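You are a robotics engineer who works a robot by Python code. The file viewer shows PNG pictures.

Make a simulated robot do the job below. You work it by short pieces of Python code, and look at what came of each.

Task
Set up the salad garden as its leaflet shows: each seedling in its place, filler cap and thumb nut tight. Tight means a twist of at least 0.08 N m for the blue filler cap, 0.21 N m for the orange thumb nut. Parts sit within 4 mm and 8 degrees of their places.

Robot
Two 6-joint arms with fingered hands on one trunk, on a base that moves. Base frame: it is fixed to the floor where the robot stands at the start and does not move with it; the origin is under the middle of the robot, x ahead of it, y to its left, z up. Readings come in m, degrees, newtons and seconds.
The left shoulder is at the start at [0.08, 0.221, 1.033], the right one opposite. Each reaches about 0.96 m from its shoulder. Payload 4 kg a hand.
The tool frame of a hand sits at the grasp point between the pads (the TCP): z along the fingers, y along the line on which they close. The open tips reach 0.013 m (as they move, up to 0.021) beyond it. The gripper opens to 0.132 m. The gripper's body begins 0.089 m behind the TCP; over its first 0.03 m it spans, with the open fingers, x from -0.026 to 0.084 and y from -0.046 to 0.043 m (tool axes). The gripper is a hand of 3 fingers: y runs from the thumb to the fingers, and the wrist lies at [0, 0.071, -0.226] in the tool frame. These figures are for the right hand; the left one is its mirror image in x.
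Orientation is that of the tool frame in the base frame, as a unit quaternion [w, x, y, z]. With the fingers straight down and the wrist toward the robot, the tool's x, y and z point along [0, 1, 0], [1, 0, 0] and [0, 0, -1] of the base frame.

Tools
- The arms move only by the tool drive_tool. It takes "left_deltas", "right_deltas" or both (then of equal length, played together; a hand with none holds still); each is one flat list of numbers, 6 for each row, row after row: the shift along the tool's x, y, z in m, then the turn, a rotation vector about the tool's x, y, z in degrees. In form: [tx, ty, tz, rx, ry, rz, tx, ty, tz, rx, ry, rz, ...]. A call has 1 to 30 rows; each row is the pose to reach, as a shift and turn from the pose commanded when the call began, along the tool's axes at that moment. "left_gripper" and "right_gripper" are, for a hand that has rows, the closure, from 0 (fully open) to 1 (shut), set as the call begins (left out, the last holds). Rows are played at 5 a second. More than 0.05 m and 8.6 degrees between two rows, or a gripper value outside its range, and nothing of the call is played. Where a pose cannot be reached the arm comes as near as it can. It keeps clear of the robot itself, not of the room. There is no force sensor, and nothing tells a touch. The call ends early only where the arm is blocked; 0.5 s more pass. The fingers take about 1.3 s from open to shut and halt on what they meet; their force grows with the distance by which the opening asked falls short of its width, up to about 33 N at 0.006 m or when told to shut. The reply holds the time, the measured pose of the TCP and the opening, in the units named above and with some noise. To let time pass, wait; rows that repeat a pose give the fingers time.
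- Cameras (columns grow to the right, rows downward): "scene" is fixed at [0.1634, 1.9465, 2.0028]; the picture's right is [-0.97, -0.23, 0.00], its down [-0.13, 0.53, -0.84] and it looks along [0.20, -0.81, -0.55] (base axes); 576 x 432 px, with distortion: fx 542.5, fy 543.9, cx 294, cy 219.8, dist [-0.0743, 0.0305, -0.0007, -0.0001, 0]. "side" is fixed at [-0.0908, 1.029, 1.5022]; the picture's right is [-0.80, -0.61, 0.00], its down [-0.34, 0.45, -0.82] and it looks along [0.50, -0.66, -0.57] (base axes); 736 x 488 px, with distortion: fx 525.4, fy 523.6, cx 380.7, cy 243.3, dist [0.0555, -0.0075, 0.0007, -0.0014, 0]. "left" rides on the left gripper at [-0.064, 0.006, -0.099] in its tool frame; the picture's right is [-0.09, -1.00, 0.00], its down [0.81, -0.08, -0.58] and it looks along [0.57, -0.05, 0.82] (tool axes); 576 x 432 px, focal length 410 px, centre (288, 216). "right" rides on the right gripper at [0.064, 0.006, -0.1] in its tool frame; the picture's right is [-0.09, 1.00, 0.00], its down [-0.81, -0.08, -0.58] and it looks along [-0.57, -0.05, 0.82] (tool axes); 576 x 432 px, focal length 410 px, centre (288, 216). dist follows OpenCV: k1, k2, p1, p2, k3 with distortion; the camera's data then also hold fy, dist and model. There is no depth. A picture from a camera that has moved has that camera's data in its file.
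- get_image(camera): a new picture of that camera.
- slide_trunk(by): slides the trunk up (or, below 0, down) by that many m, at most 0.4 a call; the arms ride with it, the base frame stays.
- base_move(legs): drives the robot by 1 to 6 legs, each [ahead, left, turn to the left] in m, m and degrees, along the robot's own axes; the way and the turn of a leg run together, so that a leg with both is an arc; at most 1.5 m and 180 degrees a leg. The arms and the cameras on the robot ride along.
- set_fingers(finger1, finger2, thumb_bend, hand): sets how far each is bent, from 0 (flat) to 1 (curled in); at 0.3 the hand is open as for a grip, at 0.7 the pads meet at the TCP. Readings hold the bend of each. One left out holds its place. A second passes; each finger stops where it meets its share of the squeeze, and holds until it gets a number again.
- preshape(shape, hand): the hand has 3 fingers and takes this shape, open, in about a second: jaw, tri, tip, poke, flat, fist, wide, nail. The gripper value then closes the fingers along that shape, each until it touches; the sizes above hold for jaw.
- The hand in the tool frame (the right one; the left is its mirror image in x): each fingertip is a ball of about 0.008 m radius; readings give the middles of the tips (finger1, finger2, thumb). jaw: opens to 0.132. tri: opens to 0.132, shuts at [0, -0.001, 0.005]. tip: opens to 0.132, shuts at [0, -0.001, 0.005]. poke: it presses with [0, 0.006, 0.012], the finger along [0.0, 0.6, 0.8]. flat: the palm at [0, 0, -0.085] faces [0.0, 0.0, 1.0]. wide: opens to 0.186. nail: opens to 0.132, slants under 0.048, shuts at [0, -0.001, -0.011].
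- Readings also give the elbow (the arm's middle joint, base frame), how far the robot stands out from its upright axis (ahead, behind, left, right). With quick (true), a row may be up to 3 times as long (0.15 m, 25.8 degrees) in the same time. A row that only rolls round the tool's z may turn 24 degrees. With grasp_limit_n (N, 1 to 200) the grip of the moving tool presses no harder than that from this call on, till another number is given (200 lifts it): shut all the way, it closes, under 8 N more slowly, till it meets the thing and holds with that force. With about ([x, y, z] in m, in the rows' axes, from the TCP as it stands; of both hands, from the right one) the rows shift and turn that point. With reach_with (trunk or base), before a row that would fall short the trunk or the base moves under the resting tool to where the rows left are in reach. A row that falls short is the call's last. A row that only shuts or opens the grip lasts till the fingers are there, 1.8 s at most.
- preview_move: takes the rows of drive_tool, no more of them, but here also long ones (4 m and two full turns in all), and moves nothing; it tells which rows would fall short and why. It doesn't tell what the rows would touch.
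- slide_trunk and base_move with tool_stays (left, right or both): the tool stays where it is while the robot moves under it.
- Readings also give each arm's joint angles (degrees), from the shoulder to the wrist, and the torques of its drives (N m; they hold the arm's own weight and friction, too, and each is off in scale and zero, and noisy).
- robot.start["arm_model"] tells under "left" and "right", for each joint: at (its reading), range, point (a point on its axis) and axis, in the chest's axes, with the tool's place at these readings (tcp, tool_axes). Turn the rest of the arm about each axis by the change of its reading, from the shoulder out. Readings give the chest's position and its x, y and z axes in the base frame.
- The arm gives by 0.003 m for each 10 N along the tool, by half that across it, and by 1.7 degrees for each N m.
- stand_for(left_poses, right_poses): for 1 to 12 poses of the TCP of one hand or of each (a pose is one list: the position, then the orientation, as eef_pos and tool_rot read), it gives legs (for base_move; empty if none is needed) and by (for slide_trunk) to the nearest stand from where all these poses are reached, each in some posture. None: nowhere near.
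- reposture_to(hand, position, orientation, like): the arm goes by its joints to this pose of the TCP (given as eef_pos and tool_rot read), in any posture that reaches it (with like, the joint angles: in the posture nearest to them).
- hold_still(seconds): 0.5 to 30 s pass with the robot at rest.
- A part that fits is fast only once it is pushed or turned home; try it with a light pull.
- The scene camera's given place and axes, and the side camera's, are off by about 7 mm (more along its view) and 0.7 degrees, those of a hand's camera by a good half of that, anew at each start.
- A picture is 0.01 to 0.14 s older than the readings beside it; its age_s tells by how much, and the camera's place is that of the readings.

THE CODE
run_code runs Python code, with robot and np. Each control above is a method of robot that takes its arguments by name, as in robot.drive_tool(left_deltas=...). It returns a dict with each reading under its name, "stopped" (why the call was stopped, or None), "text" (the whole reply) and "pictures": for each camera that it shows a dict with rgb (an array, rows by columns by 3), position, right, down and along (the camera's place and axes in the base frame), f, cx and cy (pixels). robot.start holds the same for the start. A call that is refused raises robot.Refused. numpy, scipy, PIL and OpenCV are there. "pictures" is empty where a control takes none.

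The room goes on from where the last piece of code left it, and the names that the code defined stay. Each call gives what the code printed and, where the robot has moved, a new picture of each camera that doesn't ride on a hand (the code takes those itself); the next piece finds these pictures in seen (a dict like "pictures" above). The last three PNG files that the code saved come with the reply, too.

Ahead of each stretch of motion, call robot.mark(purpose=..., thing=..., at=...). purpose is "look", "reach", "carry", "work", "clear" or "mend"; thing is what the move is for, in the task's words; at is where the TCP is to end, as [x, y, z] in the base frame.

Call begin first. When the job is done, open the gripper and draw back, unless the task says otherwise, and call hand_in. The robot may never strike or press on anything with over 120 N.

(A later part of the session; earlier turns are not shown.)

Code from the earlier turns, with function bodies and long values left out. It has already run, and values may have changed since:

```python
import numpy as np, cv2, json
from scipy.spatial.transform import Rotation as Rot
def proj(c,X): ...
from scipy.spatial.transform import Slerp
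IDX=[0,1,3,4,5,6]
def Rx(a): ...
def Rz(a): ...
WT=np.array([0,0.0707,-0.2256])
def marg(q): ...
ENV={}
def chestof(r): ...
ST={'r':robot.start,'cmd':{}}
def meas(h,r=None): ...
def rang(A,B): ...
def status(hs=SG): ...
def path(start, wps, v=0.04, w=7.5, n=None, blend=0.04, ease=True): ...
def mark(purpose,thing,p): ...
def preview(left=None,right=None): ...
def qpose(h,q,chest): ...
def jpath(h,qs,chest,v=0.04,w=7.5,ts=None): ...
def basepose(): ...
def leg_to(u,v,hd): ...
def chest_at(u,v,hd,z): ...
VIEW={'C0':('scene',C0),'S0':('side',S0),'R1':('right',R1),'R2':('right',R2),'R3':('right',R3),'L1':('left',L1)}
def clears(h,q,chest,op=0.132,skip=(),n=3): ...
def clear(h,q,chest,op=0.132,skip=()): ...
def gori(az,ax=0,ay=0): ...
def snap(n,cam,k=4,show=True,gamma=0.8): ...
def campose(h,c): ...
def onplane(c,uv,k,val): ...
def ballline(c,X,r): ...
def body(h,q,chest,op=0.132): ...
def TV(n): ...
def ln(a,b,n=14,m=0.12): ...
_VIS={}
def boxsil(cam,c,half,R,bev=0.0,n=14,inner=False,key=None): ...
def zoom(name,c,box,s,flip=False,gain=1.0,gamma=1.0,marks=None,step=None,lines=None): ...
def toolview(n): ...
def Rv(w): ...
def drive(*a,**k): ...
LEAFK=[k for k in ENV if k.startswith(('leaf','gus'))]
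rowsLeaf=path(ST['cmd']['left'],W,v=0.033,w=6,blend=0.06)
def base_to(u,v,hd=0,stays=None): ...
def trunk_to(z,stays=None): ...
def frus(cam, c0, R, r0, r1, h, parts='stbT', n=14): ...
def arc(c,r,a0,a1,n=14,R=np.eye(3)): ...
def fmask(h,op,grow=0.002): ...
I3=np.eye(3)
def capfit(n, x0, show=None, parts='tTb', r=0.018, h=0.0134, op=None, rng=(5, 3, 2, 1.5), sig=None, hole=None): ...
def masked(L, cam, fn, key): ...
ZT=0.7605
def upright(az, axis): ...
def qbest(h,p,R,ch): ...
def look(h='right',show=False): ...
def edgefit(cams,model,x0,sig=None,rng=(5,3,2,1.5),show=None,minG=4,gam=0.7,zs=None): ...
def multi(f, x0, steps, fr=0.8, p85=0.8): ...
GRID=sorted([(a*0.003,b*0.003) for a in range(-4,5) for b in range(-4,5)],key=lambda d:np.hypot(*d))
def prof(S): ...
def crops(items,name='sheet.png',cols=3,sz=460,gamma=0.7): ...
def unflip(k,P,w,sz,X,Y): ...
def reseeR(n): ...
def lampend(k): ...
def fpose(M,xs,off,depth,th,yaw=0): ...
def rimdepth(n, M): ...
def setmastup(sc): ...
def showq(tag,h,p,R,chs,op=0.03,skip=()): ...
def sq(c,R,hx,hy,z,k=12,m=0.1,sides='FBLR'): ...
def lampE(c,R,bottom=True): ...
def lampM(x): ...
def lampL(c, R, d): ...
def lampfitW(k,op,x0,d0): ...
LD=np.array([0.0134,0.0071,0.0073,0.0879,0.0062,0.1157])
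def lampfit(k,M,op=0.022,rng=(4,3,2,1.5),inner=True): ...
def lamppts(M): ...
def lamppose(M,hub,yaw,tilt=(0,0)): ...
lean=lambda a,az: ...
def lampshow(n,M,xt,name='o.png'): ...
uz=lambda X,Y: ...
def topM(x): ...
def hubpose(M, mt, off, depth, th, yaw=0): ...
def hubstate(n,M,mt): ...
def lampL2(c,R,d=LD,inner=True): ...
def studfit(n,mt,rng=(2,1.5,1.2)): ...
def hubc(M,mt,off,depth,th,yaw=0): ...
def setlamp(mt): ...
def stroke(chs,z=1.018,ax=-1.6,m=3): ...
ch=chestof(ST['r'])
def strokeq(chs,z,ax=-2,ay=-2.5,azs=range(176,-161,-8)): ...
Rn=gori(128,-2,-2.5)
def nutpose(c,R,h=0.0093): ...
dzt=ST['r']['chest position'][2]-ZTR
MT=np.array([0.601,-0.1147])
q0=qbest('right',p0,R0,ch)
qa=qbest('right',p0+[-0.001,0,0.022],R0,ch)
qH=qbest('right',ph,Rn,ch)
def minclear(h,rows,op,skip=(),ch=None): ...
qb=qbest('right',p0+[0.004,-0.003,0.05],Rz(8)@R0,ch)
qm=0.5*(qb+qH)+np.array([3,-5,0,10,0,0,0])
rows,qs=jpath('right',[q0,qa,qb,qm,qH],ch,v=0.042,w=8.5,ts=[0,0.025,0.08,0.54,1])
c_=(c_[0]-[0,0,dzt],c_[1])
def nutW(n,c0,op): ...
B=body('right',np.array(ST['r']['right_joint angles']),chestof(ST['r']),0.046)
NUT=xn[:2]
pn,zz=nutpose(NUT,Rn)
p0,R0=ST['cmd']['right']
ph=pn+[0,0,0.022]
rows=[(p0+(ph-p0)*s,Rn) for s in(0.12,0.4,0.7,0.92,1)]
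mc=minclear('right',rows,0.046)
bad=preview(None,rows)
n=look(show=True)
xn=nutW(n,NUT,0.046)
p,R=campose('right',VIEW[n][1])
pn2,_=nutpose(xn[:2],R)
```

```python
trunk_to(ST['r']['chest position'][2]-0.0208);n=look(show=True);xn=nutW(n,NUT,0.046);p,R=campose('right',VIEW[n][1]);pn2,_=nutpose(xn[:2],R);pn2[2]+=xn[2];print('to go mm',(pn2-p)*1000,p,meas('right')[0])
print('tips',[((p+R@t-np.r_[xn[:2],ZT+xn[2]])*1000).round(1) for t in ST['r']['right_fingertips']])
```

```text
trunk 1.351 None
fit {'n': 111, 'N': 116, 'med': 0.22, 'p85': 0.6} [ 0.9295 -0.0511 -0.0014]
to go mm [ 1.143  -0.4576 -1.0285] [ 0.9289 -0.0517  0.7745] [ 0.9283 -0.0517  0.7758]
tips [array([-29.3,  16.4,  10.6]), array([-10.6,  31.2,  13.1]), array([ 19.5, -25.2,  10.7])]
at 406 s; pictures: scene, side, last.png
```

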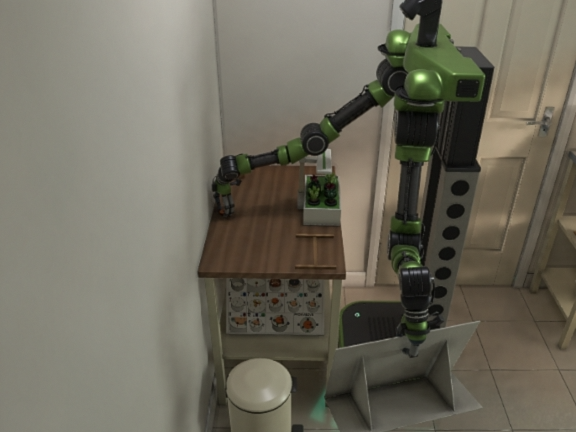

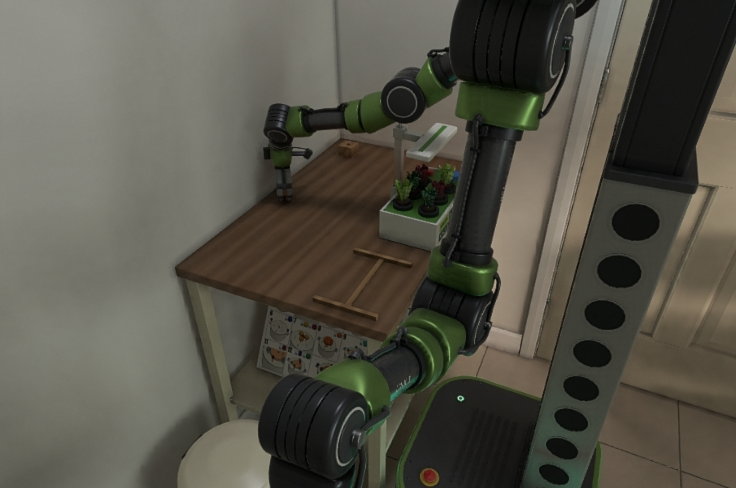

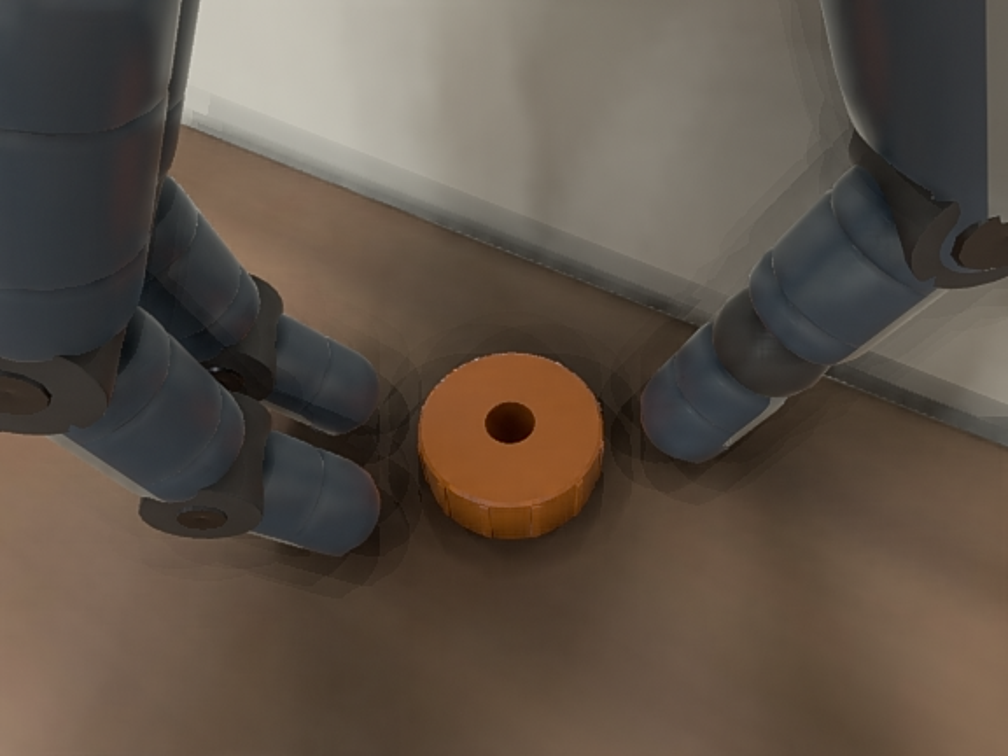

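```python
reseeR(n);p0,R0=ST['cmd']['right']
r=drive(right=[(p0+[0.0006,-0.0003,-0.0013],R0)]*4,rg=1.0,grasp_limit_n=8);status(['right']);print(r['right_fingertips']);n=look(show=True)
def nutfit(n,x0,op=0.03,rng=(5,3,2,1.5),parts='tTb'):
    x,pw,zw=capfit(n,x0,None,parts=parts,r=0.016,h=0.012,op=op,rng=rng,sig=[1,1,1,4,4],hole=0.0041)
    Rr=Rx(180)@Rv([x[3],x[4],0]);print('nut',x.round(4),'foot',pw.round(4),'tilt',np.degrees(zw[:2]).round(1),'tips r,h',[(round(np.hypot(*d[:2])*1000,1),round(d[2]*1000,1)) for d in[Rr.T@(np.array(t)-x[:3]) for t in ST['r']['right_fingertips']]]);return x,pw,zw
xnut,pw,zw=nutfit(n,np.r_[0,0.001,0.0145,2,2.5])
```

```text
right p [ 0.9305 -0.0516  0.7746] err mm [1.  0.4 1.4] rot [-0.2 -0.2  0.1] open 0.0255 q [-6.1, 45.4, 0.0, 32.1, -36.4, -58.9, -106.3]
t 407.6 stopped None chest [0.1864 0.1388 1.3514]
[[0.0119, 0.0178, 0.0049], [-0.0112, 0.0186, 0.005], [0.0003, -0.0229, 0.0039]]
fit n 115 / 123 med px 0.24 p85 0.69 x [-0.0001 -0.001   0.0152  2.1497 -2.447 ]
nut [-0.0001 -0.001   0.0152  2.1497 -2.447 ] foot [ 0.9308 -0.052   0.7603] tilt [-0.4  0.1] tips r,h [(np.float64(22.2), np.float64(10.5)), (np.float64(22.0), np.float64(11.4)), (np.float64(22.3), np.float64(10.4))]
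at 408 s; pictures: scene, side, last.png
```

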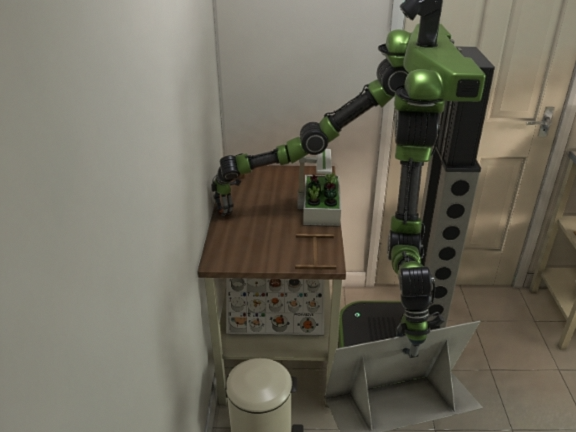

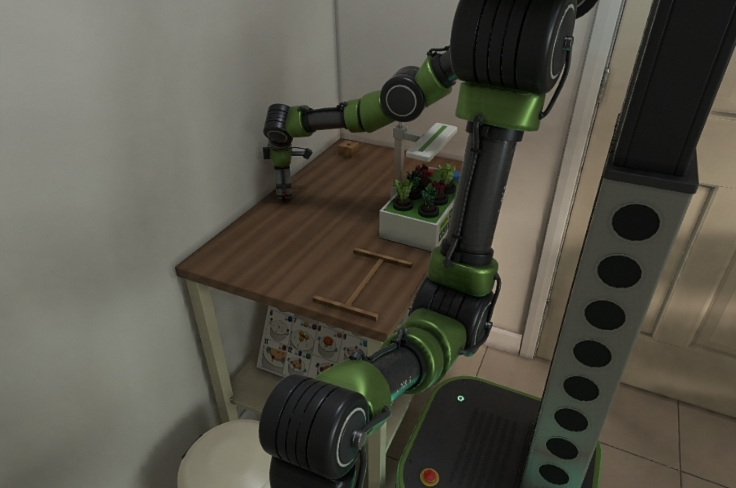

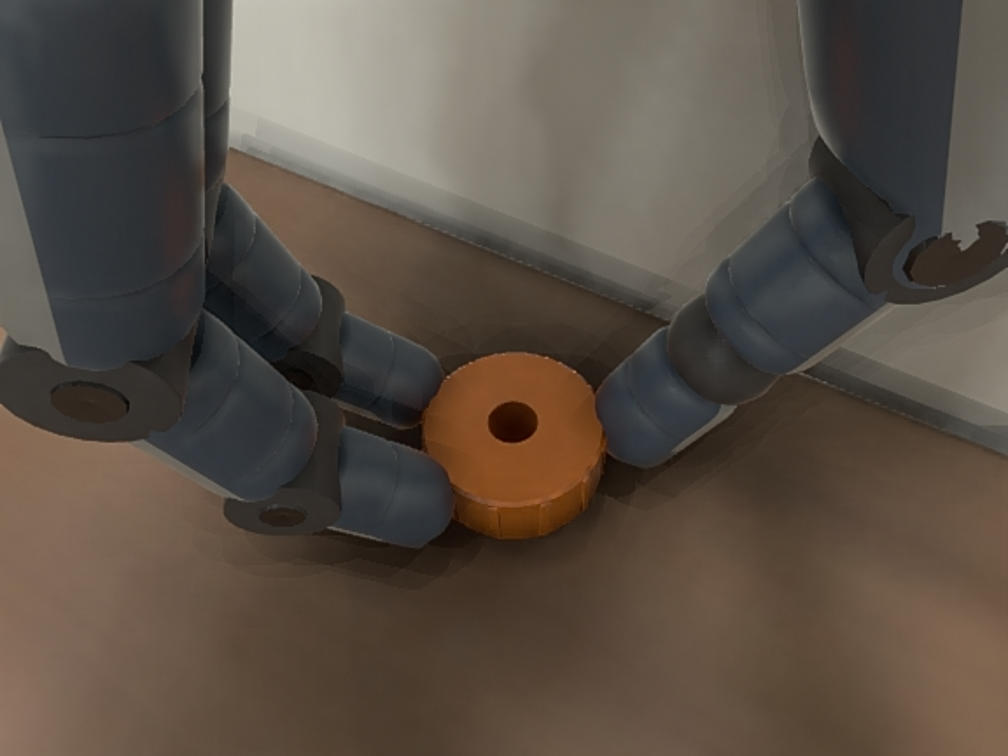

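```python
ENV.pop('nut',None)
PL=np.array([0.8083,-0.098,0.9613]);RL=gori(180,-29.9)
print(PL+RL@WT, LEAFK)
for v in(-0.12,-0.06,0.0):
    for z in(1.38,1.43,1.48,1.53):
        showq('leaf','left',PL,RL,(0.184,v,0.7,z),0.0);
for v in(-0.12,-0.06,0.0):
    for z in(1.43,1.48,1.53):
        showq('leaf up','left',PL+[-0.02,0.02,0.06],gori(182,-22),(0.184,v,0.7,z),0.0)
print(ST['r']['left_joint angles'],ST['r']['left_fingertips'],ST['cmd']['left'][0],meas('left'))
nl=look('left');crops([('L6',TV('L6')['position']+TV('L6')['along'],215),(nl,TV(nl)['position']+TV(nl)['along'],215),('L4',TV('L4')['position']+TV('L4')['along'],215)],'a.png')
for p,R in rowsLeaf[::3]:print(p.round(3))
print(len(rowsLeaf))
```

```text
[ 0.8595 -0.098   1.1921] ['leaf', 'leafbase', 'gusL', 'gusL2', 'gusR', 'gusR2']
leaf (0.184, -0.12, 0.7, 1.38) ([-19, 44, 61, -3, -95, -162], 10, [(0.06, 'back', 'palm'), (0.085, 'lhead', 'upper')])
leaf (0.184, -0.12, 0.7, 1.43) ([-19, 43, 54, -3, -88, -162], 10, [(0.06, 'back', 'palm'), (0.124, 'stud', 'elbow')])
leaf (0.184, -0.12, 0.7, 1.48) ([-19, 44, 45, -3, -79, -161], 11, [(0.06, 'back', 'palm'), (0.155, 'stud', 'elbow')])
leaf (0.184, -0.12, 0.7, 1.53) ([-19, 49, 27, -4, -66, -160], 12, [(0.06, 'back', 'palm'), (0.164, 'mast', 'finger')])
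leaf (0.184, -0.06, 0.7, 1.38) ([-24, 49, 52, -4, -92, -157], 15, [(0.06, 'back', 'palm'), (0.115, 'lhead', 'elbow')])
leaf (0.184, -0.06, 0.7, 1.43) ([-24, 49, 44, -4, -83, -156], 16, [(0.06, 'back', 'palm'), (0.151, 'stud', 'elbow')])
leaf (0.184, -0.06, 0.7, 1.48) ([-24, 52, 30, -4, -73, -155], 17, [(0.06, 'back', 'palm'), (0.164, 'mast', 'finger')])
leaf (0.184, -0.06, 0.7, 1.53) None
leaf (0.184, 0.0, 0.7, 1.38) ([-29, 56, 38, -5, -85, -152], 20, [(0.06, 'back', 'palm'), (0.158, 'stud', 'elbow')])
leaf (0.184, 0.0, 0.7, 1.43) ([-29, 60, 22, -5, -73, -151], 20, [(0.06, 'back', 'palm'), (0.164, 'mast', 'finger')])
leaf (0.184, 0.0, 0.7, 1.48) None
leaf (0.184, 0.0, 0.7, 1.53) None
leaf up (0.184, -0.12, 0.7, 1.43) ([-19, 35, 80, -6, -98, -161], 11, [(0.094, 'back', 'palm'), (0.094, 'lhead', 'elbow')])
leaf up (0.184, -0.12, 0.7, 1.48) ([-19, 33, 75, -6, -91, -161], 11, [(0.094, 'back', 'palm'), (0.135, 'lhead', 'elbow')])
leaf up (0.184, -0.12, 0.7, 1.53) ([-19, 32, 69, -6, -83, -160], 12, [(0.094, 'back', 'palm'), (0.147, 'lhub', 'finger')])
leaf up (0.184, -0.06, 0.7, 1.43) ([-25, 39, 74, -8, -96, -156], 16, [(0.094, 'back', 'palm'), (0.118, 'lhead', 'elbow')])
leaf up (0.184, -0.06, 0.7, 1.48) ([-25, 37, 69, -8, -89, -155], 17, [(0.094, 'back', 'palm'), (0.147, 'lhub', 'finger')])
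leaf up (0.184, -0.06, 0.7, 1.53) ([-25, 36, 62, -8, -81, -154], 18, [(0.094, 'back', 'palm'), (0.147, 'lhub', 'finger')])
leaf up (0.184, 0.0, 0.7, 1.43) ([-30, 43, 65, -9, -93, -151], 21, [(0.094, 'back', 'palm'), (0.147, 'lhub', 'finger')])
leaf up (0.184, 0.0, 0.7, 1.48) ([-30, 42, 59, -9, -86, -150], 22, [(0.094, 'back', 'palm'), (0.147, 'lhub', 'finger')])
leaf up (0.184, 0.0, 0.7, 1.53) ([-30, 42, 51, -9, -78, -148], 24, [(0.094, 'back', 'palm'), (0.147, 'lhub', 'finger')])
[84.1, 10.0, 0.0, 106.9, -8.1, -93.9, -162.3] [[-0.0117, 0.0067, 0.0041], [0.0113, 0.0056, 0.0052], [0.0001, -0.007, 0.004]] [0.3004 0.7905 0.873 ] (array([0.3011, 0.7895, 0.8728]), array([[ 0.9672,  0.2453,  0.0664],
       [ 0.2541, -0.9304, -0.2644],
       [-0.0031,  0.2726, -0.9621]]))
[ 0.751 -0.079  1.058]
[0.737 0.012 1.078]
[0.712 0.108 1.079]
[0.681 0.201 1.076]
[0.638 0.289 1.069]
[0.583 0.37  1.056]
[0.52  0.439 1.038]
[0.438 0.479 1.004]
[0.353 0.513 0.968]
27
at 408 s; pictures: a.png
```

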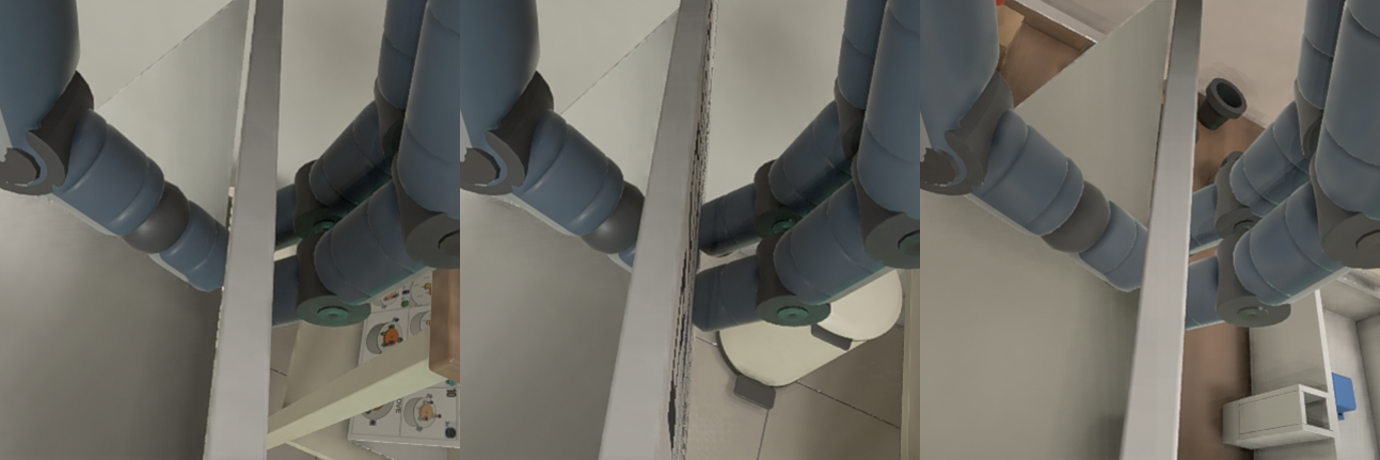

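```python
mark('carry','thumb nut',np.array([0.60,-0.36,0.95]))
trunk_to(1.423);n=look(show=True);xnut,pw,zw=nutfit(n,xnut)
snap('S61','side',show=False);snap('C61','scene',show=False);nl=look('left')
zoom('a.png',VIEW['C61'][1],(300,280,520,432),5,gamma=0.8);zoom('b.png',VIEW[nl][1],(0,0,576,432),1.75,flip=True,gamma=0.8);
```

```text
trunk 1.4227 None
fit n 110 / 136 med px 0.22 p85 0.57 x [-0.0005 -0.0004  0.0157  3.3079 -1.446 ]
nut [-0.0005 -0.0004  0.0157  3.3079 -1.446 ] foot [ 0.9314 -0.0516  0.8293] tilt [-1.7  0.3] tips r,h [(np.float64(21.4), np.float64(9.5)), (np.float64(21.1), np.float64(12.1)), (np.float64(22.6), np.float64(10.6))]
at 409 s; pictures: scene, side, last.png, a.png, b.png
```

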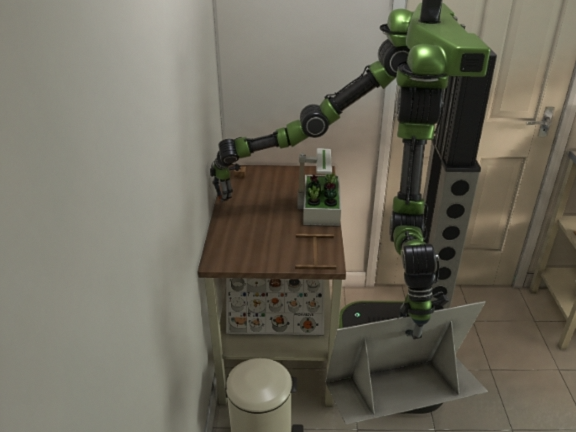

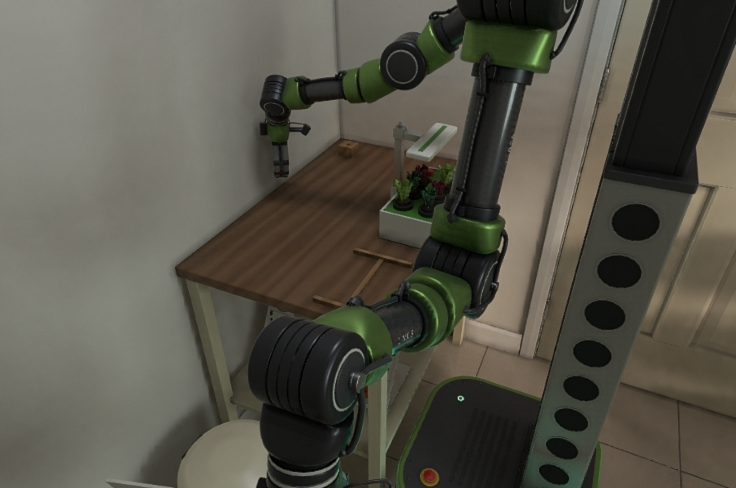

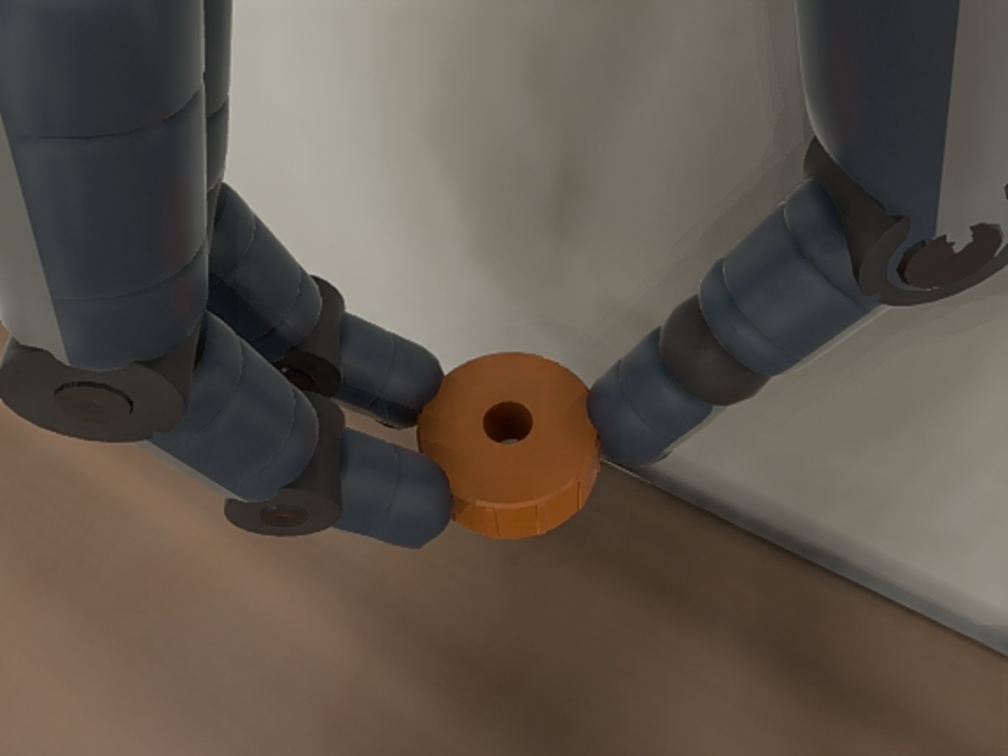

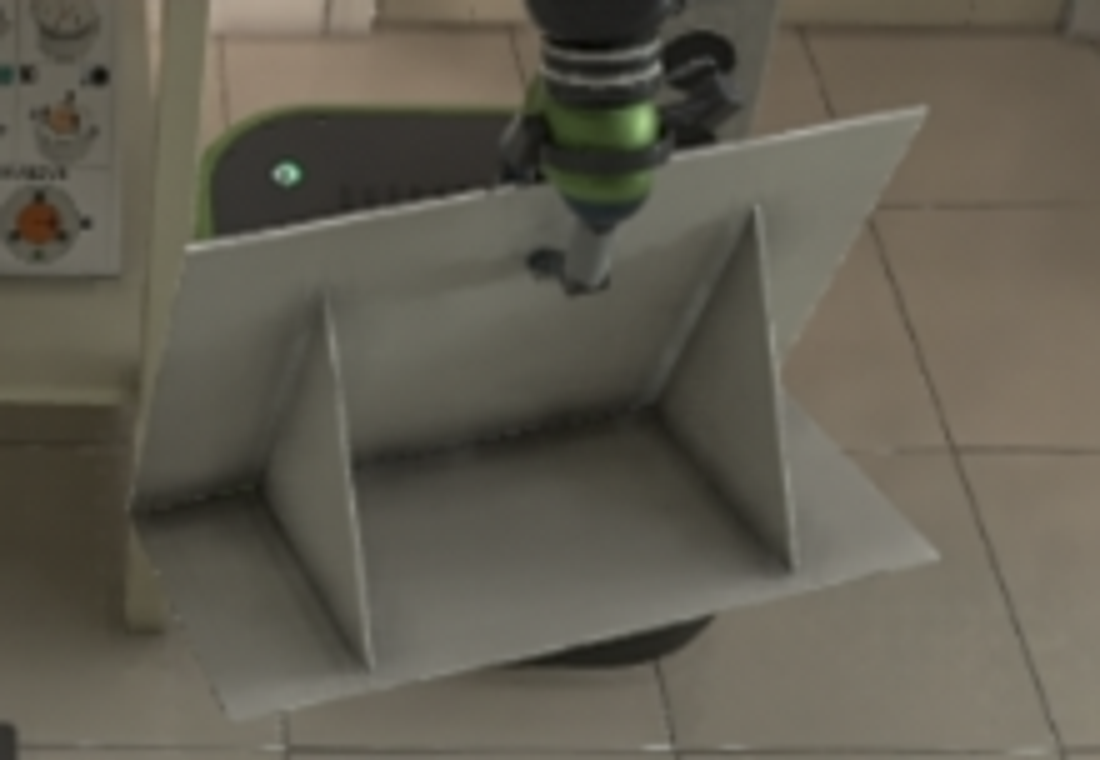

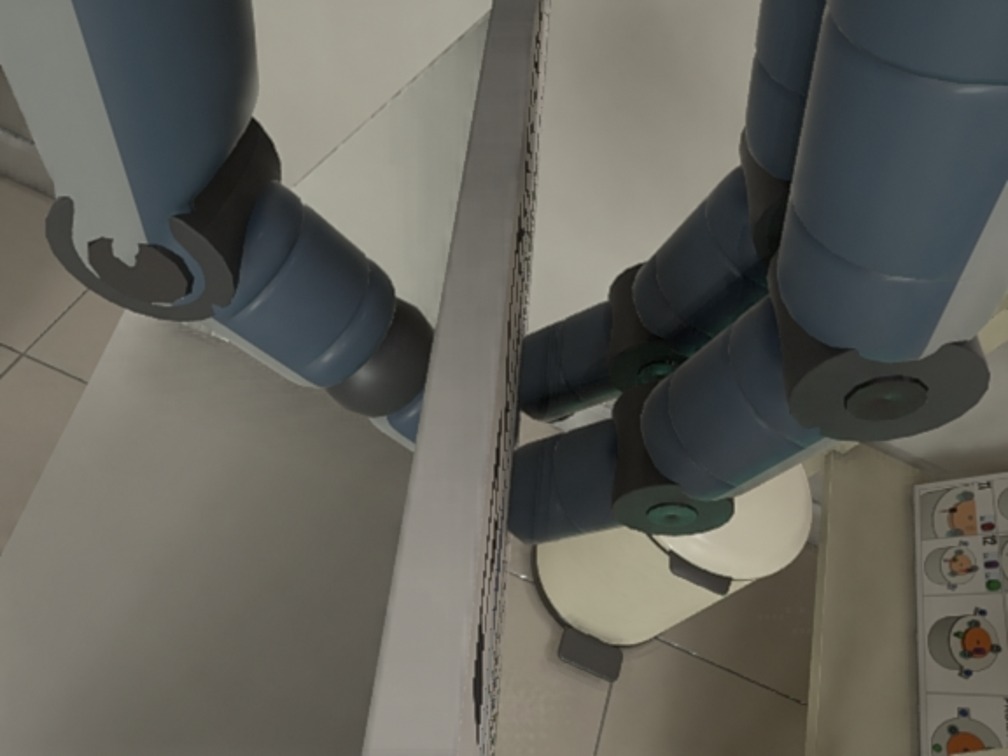

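```python
trunk_to(1.587);n=look(show=True);xnut,pw,zw=nutfit(n,xnut)
def nutaxis(x): return -(Rx(180)@Rv([x[3],x[4],0]))[:,2]
def strokeq(chs,zf,x,azs=range(176,-161,-6)):
    c_=chest_at(*chs);Q=[]
    for az in azs:
        R=upright(az,nutaxis(x));Q.append(qbest('right',np.r_[MT,zf]-R@x[:3],R,c_))
    if any(q is None for q in Q):return None
    Q=np.array(Q);return float(round(Q[:,5].min(),1)),round(Q[:,3].min()),round(Q[0,6]),round(Q[-1,6])
zc_=ST['r']['chest position'][2];print(chestof(ST['r'])[0],basepose())
for u in(-0.065,-0.06,-0.055,-0.05,-0.045,-0.04):print(u,[strokeq((u,0,0.7,zc_),zf,xnut) for zf in(1.004,1.009,1.014)])
print(clears('left',np.array(ST['r']['left_joint angles']),chest_at(-0.05,0,0.7,zc_),0,(),1),clears('right',np.array(ST['r']['right_joint angles']),chest_at(-0.05,0,0.7,zc_),0.03,(),2),{k:v for k,v in ST['r'].items() if 'stands' in k or 'out' in k})
```

```text
trunk 1.5869 None
fit n 112 / 134 med px 0.18 p85 0.51 x [-0.0008 -0.0007  0.0163  2.4495 -1.7128]
nut [-0.0008 -0.0007  0.0163  2.4495 -1.7128] foot [ 0.9309 -0.0506  0.9929] tilt [-0.8 -0.2] tips r,h [(np.float64(23.0), np.float64(12.1)), (np.float64(20.5), np.float64(12.2)), (np.float64(22.2), np.float64(11.5))]
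[0.188  0.1403 1.5869] (np.float64(0.1813948736838546), np.float64(0.13764486841585644), np.float64(0.5999999999999996))
-0.065 [None, None, None]
-0.06 [None, None, None]
-0.055 [None, None, None]
-0.05 [None, (-112.3, 19, -162, 167), (-113.8, 24, -162, 167)]
-0.045 [(-112.8, 23, -162, 167), (-114.4, 27, -162, 167), (-115.9, 29, -162, 167)]
-0.04 [(-114.8, 29, -162, 167), (-116.3, 31, -162, 167), (-117.7, 33, -162, 167)]
[(0.538, 'lhead', 'elbow')] [(0.055, 'lhub', 'finger'), (0.06, 'spig', 'finger')] {'stands out': [0.793, 0.29, 0.735, 0.297]}
at 412 s; pictures: scene, side, last.png
```

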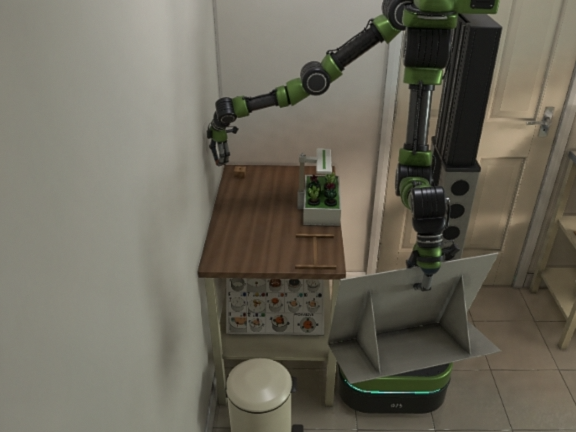

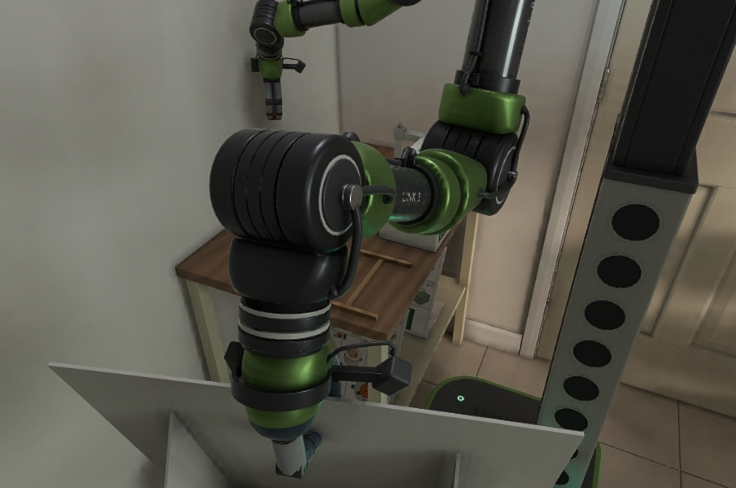

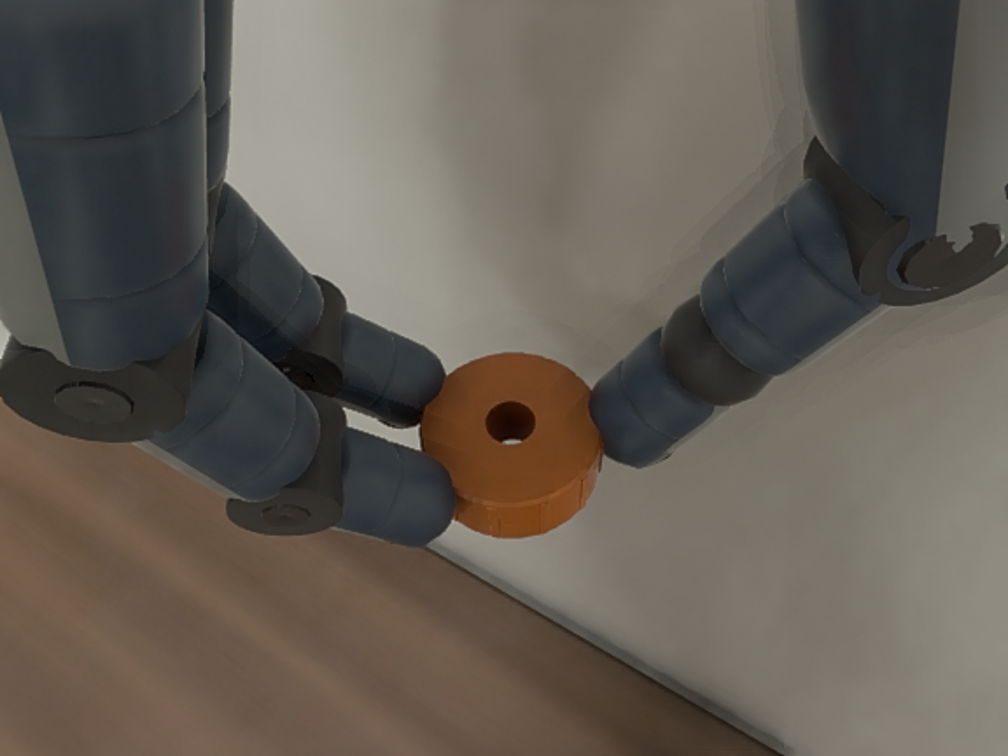

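```python
u0,v0,h0=basepose();mark('carry','thumb nut',np.r_[MT,1.03])
print(leg_to(u0-0.234,v0-0.139,h0))
base_to(u0-0.234,v0-0.139,h0);status();n=look(show=True);xnut2,pw,zw=nutfit(n,xnut)
ch=chestof(ST['r']);print(ch[0],np.degrees(np.arctan2(ch[1][1,0],ch[1][0,0])))
```

```text
[-0.23544274762368803, -0.13654198105860468, 0.0]
base [-0.0544 -0.0045  0.9   ] None
left p [0.0558 0.6485 1.1108] err mm [ 0.6 -0.1  0.1] rot [-0.  0. -0.] open 0.0 q [83.9, 10.0, 0.0, 106.8, -8.2, -93.8, -162.2]
right p [ 0.6907 -0.1878  1.0119] err mm [-0.1  0.2 -0.4] rot [-0.   0.  -0.1] open 0.0237 q [-6.1, 45.8, 0.0, 31.1, -36.3, -58.6, -106.0]
t 413.7 stopped None chest [-0.0586 -0.0036  1.587 ]
fit n 119 / 136 med px 0.33 p85 0.98 x [ 0.     -0.0004  0.0154  1.3807 -5.4716]
nut [ 0.     -0.0004  0.0154  1.3807 -5.4716] foot [ 0.6914 -0.1875  0.9974] tilt [2.4 1.1] tips r,h [(np.float64(22.9), np.float64(10.0)), (np.float64(20.5), np.float64(11.7)), (np.float64(22.3), np.float64(11.0))]
[-0.0586 -0.0036  1.587 ] 0.9913896326544979
at 414 s; pictures: scene, side, last.png
```

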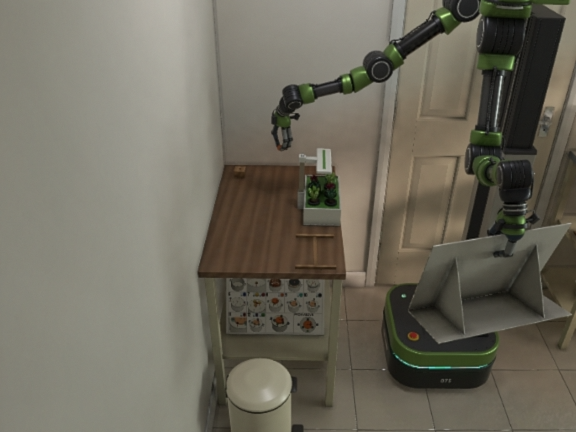

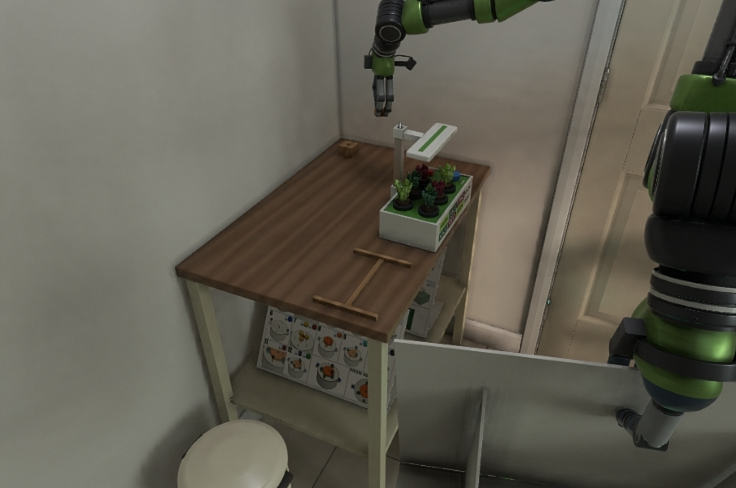

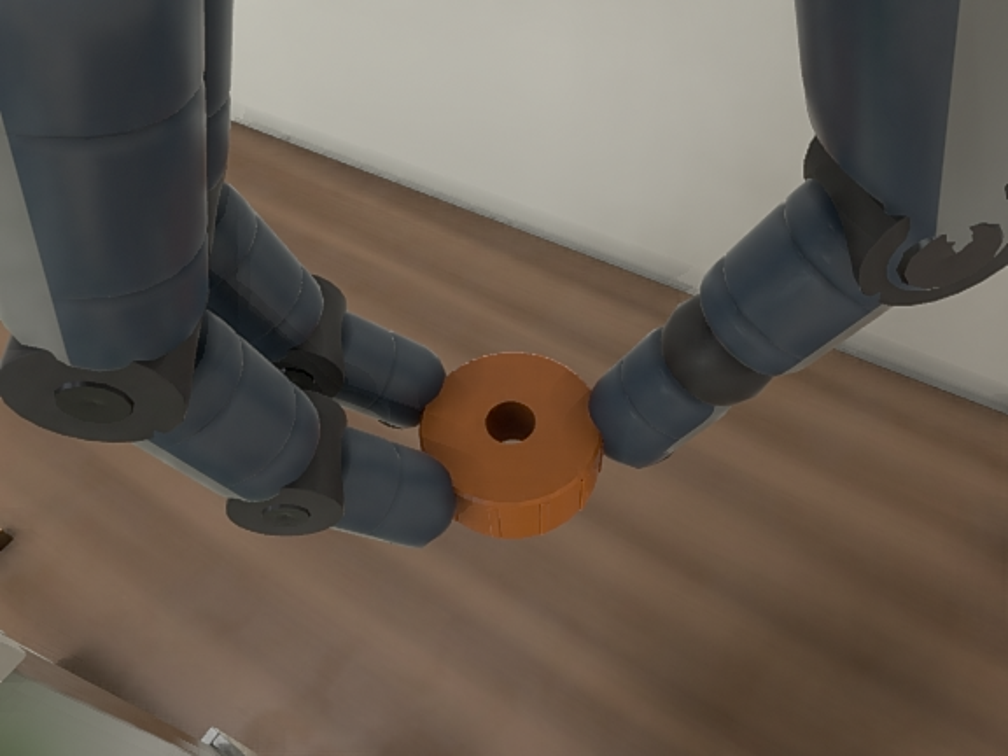

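```python
xnut=np.array([-0.0003,-0.0006,0.0152,2.3,-2.3])
q=np.array(ST['r']['right_joint angles']);p,R=ST['cmd']['right'];pf,Rf=qpose('right',q,ch);print('fk-reading',(pf-p)*1000,qbest('right',p,R,ch).round(1),q)
def nutat(az,foot,x=None,tilt=(0,0)):
    x=xnut if x is None else x;R=Rot.from_rotvec(np.radians([tilt[0],tilt[1],0])).as_matrix()@upright(az,nutaxis(x));return np.array(foot)-R@x[:3],R
che=(ch[0]-(pf-p),ch[1])
for dz in(0,0.006,0.012,0.018):
    o=[]
    for zf in(1.004,1.008,1.012,1.016):
        Q=[qbest('right',*nutat(az,np.r_[MT,zf],tilt=(0,-1)),(che[0]-[0,0,dz],che[1])) for az in range(176,-161,-6)]
        o.append(None if any(q is None for q in Q) else (round(min(q[5] for q in Q),1).item(),round(min(q[3] for q in Q)),round(Q[0][6]),round(Q[-1][6])))
    print(dz,o)
p0,R0=ST['cmd']['right'];pH,RH=nutat(178,np.r_[MT+[0,-0.034],1.026],tilt=(0,-1));Rm=Slerp([0,1],Rot.from_matrix([R0,RH]))
rows=path((p0,R0),[(np.array([0.655,-0.18,1.04]),Rm(0.5).as_matrix()),(pH,RH)],v=0.025,w=8,blend=0.02)
print(len(rows),minclear('right',rows,0.024),preview(None,rows))
```

```text
fk-reading [-2.886   0.6994  1.2541] [  -6.1   47.4    0.    27.8  -37.1  -57.2 -104.8] [  -6.1   45.8    0.    31.1  -36.3  -58.6 -106. ]
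0 [None, None, None, None]
0.006 [None, None, (-112.5, 18, -162, 167), (-113.7, 22, -162, 167)]
0.012 [None, (-113.1, 20, -162, 167), (-114.3, 24, -162, 167), (-115.5, 26, -162, 168)]
0.018 [(-113.7, 22, -162, 167), (-114.9, 25, -162, 167), (-116.0, 27, -162, 168), (-117.1, 29, -162, 168)]
8 ((0.022, 'stud', 'finger', 6, 7), 3) []
at 414 s; pictures: scene, side
```

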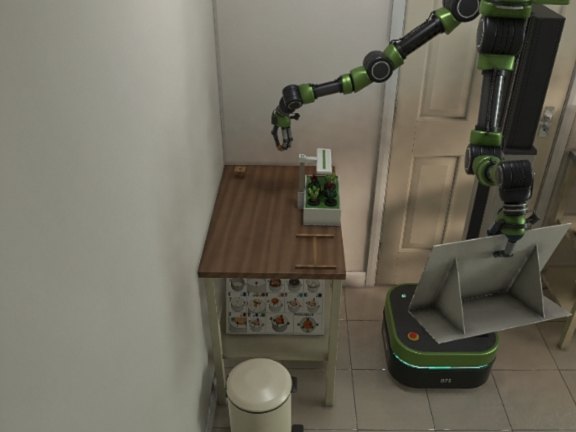

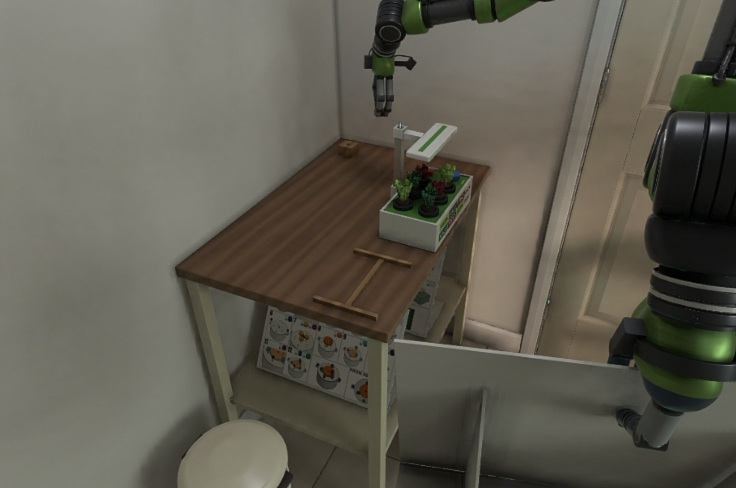

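```python
pH,RH=nutat(176,np.r_[MT+[0,-0.032],1.025],tilt=(0,-1));Rm=Slerp([0,1],Rot.from_matrix([R0,RH]))
rows=path((p0,R0),[(np.array([0.655,-0.18,1.038]),Rm(0.5).as_matrix()),(pH,RH)],v=0.025,w=8,blend=0.02)
for p,R in rows:print(p.round(3),qbest('right',p,R,che)[IDX].round())
bad=preview(None,rows);assert not bad
drive(right=rows);status(['right']);n=look(show=True)
snap('S62','side',show=False);crops([('S62',[0.60,-0.12,1.01],30),(n,[0.601,-0.1147,1.005],60)],'a.png',cols=2,sz=640,gamma=0.9)
```

```text
[ 0.685 -0.187  1.017] [  -6.   42.   39.  -34.  -60. -112.]
[ 0.673 -0.184  1.025] [  -6.   37.   50.  -29.  -60. -124.]
[ 0.661 -0.181  1.033] [  -6.   33.   58.  -24.  -60. -134.]
[ 0.646 -0.174  1.038] [  -6.   29.   65.  -19.  -60. -144.]
[ 0.628 -0.164  1.039] [  -6.   25.   71.  -14.  -60. -153.]
[ 0.61  -0.153  1.04 ] [  -7.   22.   76.   -9.  -61. -162.]
[ 0.601 -0.148  1.04 ] [  -7.   21.   78.   -7.  -61. -166.]
right p [ 0.6039 -0.1445  1.0392] err mm [ 3.2  3.1 -1. ] rot [0.  0.1 0.2] open 0.0237 q [-6.8, 20.4, 0.0, 78.9, -6.1, -61.0, -166.5]
t 415.7 stopped None chest [-0.0506  0.0009  1.5873]
at 416 s; pictures: scene, side, last.png, a.png
```

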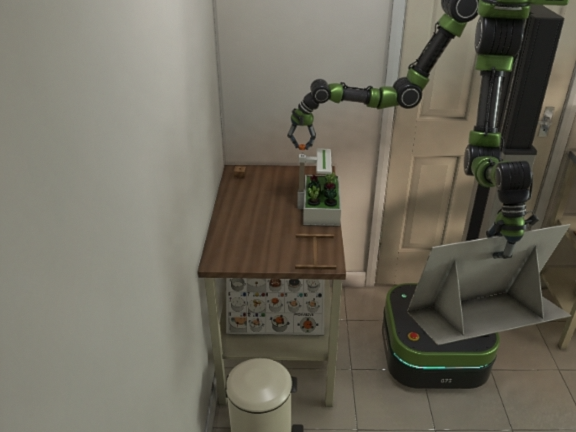

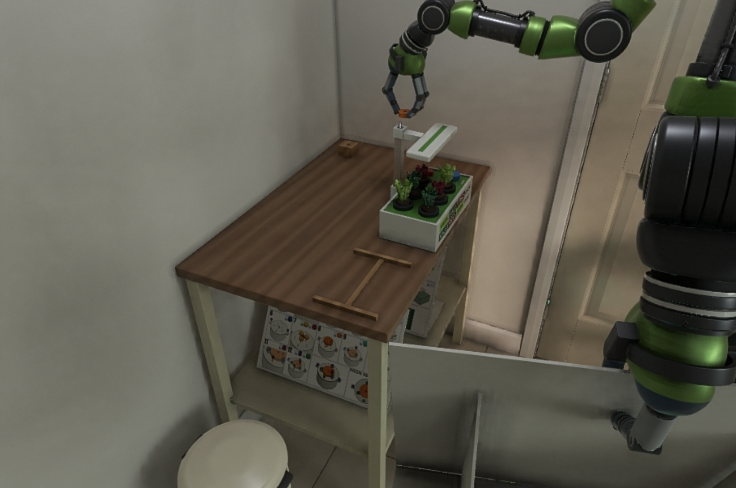

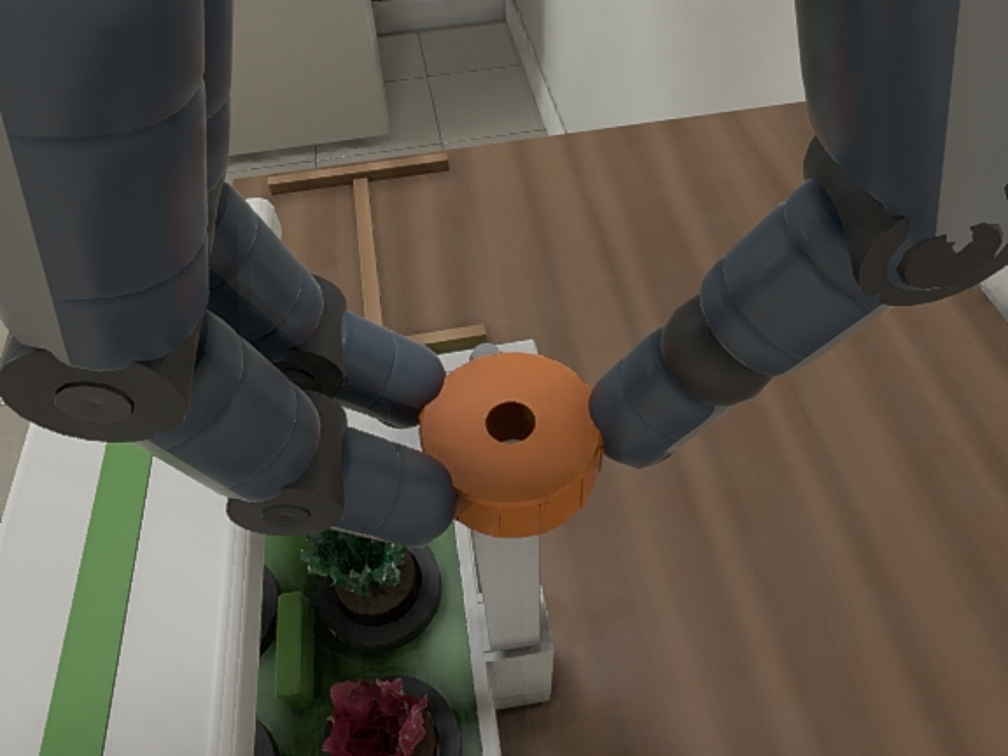

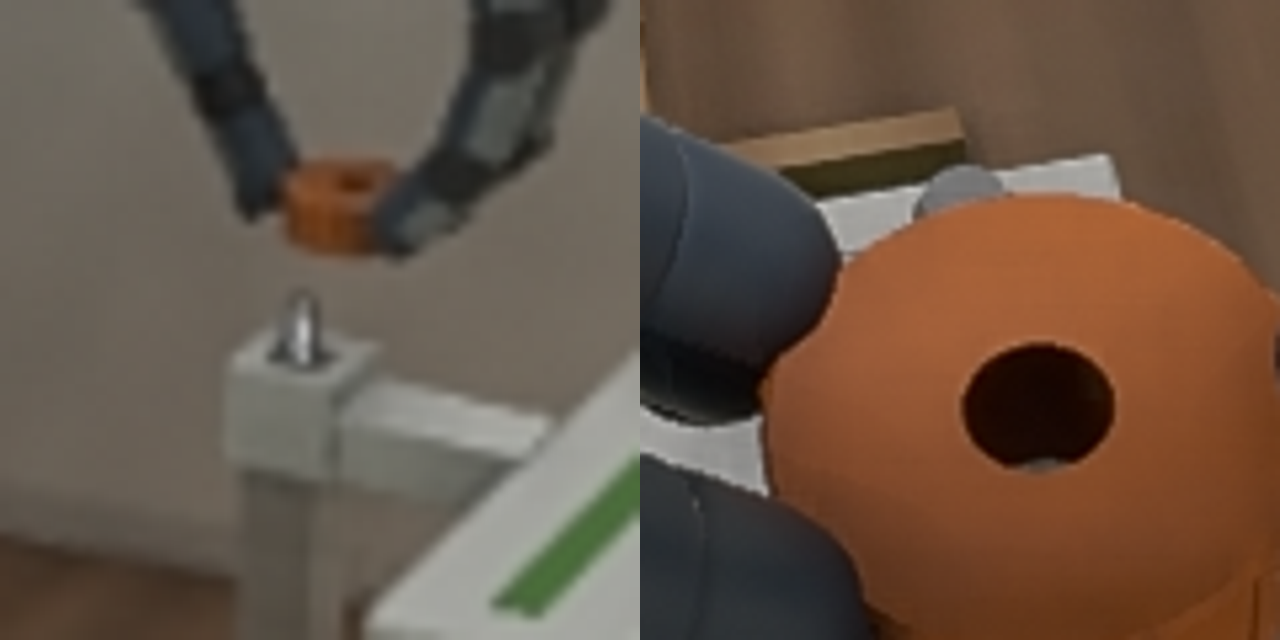

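```python
RLP=Rot.from_rotvec(np.radians([0.3,-2.1,0])).as_matrix()@Rz(-1.0)
def nutmask(n,x,op,grow=2.5):
    tt=toolview(n);Rr=Rx(180)@Rv([x[3],x[4],0]);P=np.vstack([arc(x[:3]+Rr[:,2]*h,0.0163,0,360,30,Rr) for h in(0,0.012)])
    hull=cv2.convexHull(np.atleast_2d(proj(tt,P)).astype(np.float32));fm=fmask('right',op,0.0025)
    return lambda q:fm(q)|np.array([cv2.pointPolygonTest(hull,(float(u),float(v)),True)>-grow for u,v in q])
def lampW(x,cam):
    c=np.array(x[:3]);R=Rot.from_rotvec(np.radians([x[3],x[4],0])).as_matrix()@Rz(x[5]);Q=lambda p,q,k,m=0.03:ln(c+R@np.array(p),c+R@np.array(q),k,m)
    L=[Q((-LD[3]+s*LD[4],-0.075,0.0162),(-LD[3]+s*LD[4],0.075,0.0162),50) for s in(1,-1)]
    L+=boxsil(cam,c+R@[0,0,0.0117],[0.0134,0.0134,0.0117],R,bev=0.0003,n=20,key='hub')
    return L
def lampWfit(n,x0,xn_,op=0.024,rng=(5,3,2,1.5),sig=(0.004,0.004,0.0008,0.3,0.3,0.5)):
    tv=TV(n);m=nutmask(n,xn_,op);_VIS.clear()
    def mod(x):
        L=lampW(x,tv);c=np.array(x[:3]);R=Rot.from_rotvec(np.radians([x[3],x[4],0])).as_matrix()@Rz(x[5])
        keep=_VIS.setdefault('keep',[True,True]+[not(((l-c)@R)[:,0].max()<-0.012 and ((l-c)@R)[:,2].min()<0.02) for l in L[2:]])
        return masked([l for l,k in zip(L,keep) if k],tv,m,'lw')
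    x=edgefit([tv],lambda x,i:mod(x),x0,rng=rng,minG=2,sig=list(sig));lampWfit.L=[np.atleast_2d(proj(tv,l)) for l in mod(x)];return x
xw=lampWfit(n,[0.6015,-0.1144,0.9802,0.3,-2.1,-1.0],xnut)
tv=TV(n);Rw=Rot.from_rotvec(np.radians([xw[3],xw[4],0])).as_matrix()@Rz(xw[5]);ht=xw[:3]+Rw@[0,0,0.0235];print('hub top',ht)
P_=[0.601,-0.1147,1.005];a=unflip(n,P_,60,640,962-640,166)
print('stud tip far edge at v+3.2mm',onplane(tv,a,1,ht[1]+0.0032))
zoom('o.png',VIEW[n][1],(230,100,576,300),3,flip=True,gamma=0.9,lines=lampWfit.L+[np.atleast_2d(proj(tv,arc(np.r_[ht[:2],1.018],0.003,0,360,20)))]);
print(campose('right',VIEW[n][1])[0],meas('right')[0])
```

```text
fit n 47 / 55 med px 0.2 p85 0.28 x [ 0.6025 -0.113   0.9799  0.336  -2.4399 -0.8306]
hub top [ 0.6015 -0.1132  1.0034]
stud tip far edge at v+3.2mm [ 0.6028 -0.11    1.0167]
[ 0.6029 -0.1451  1.0385] [ 0.6039 -0.1445  1.0392]
at 416 s; pictures: o.png
```

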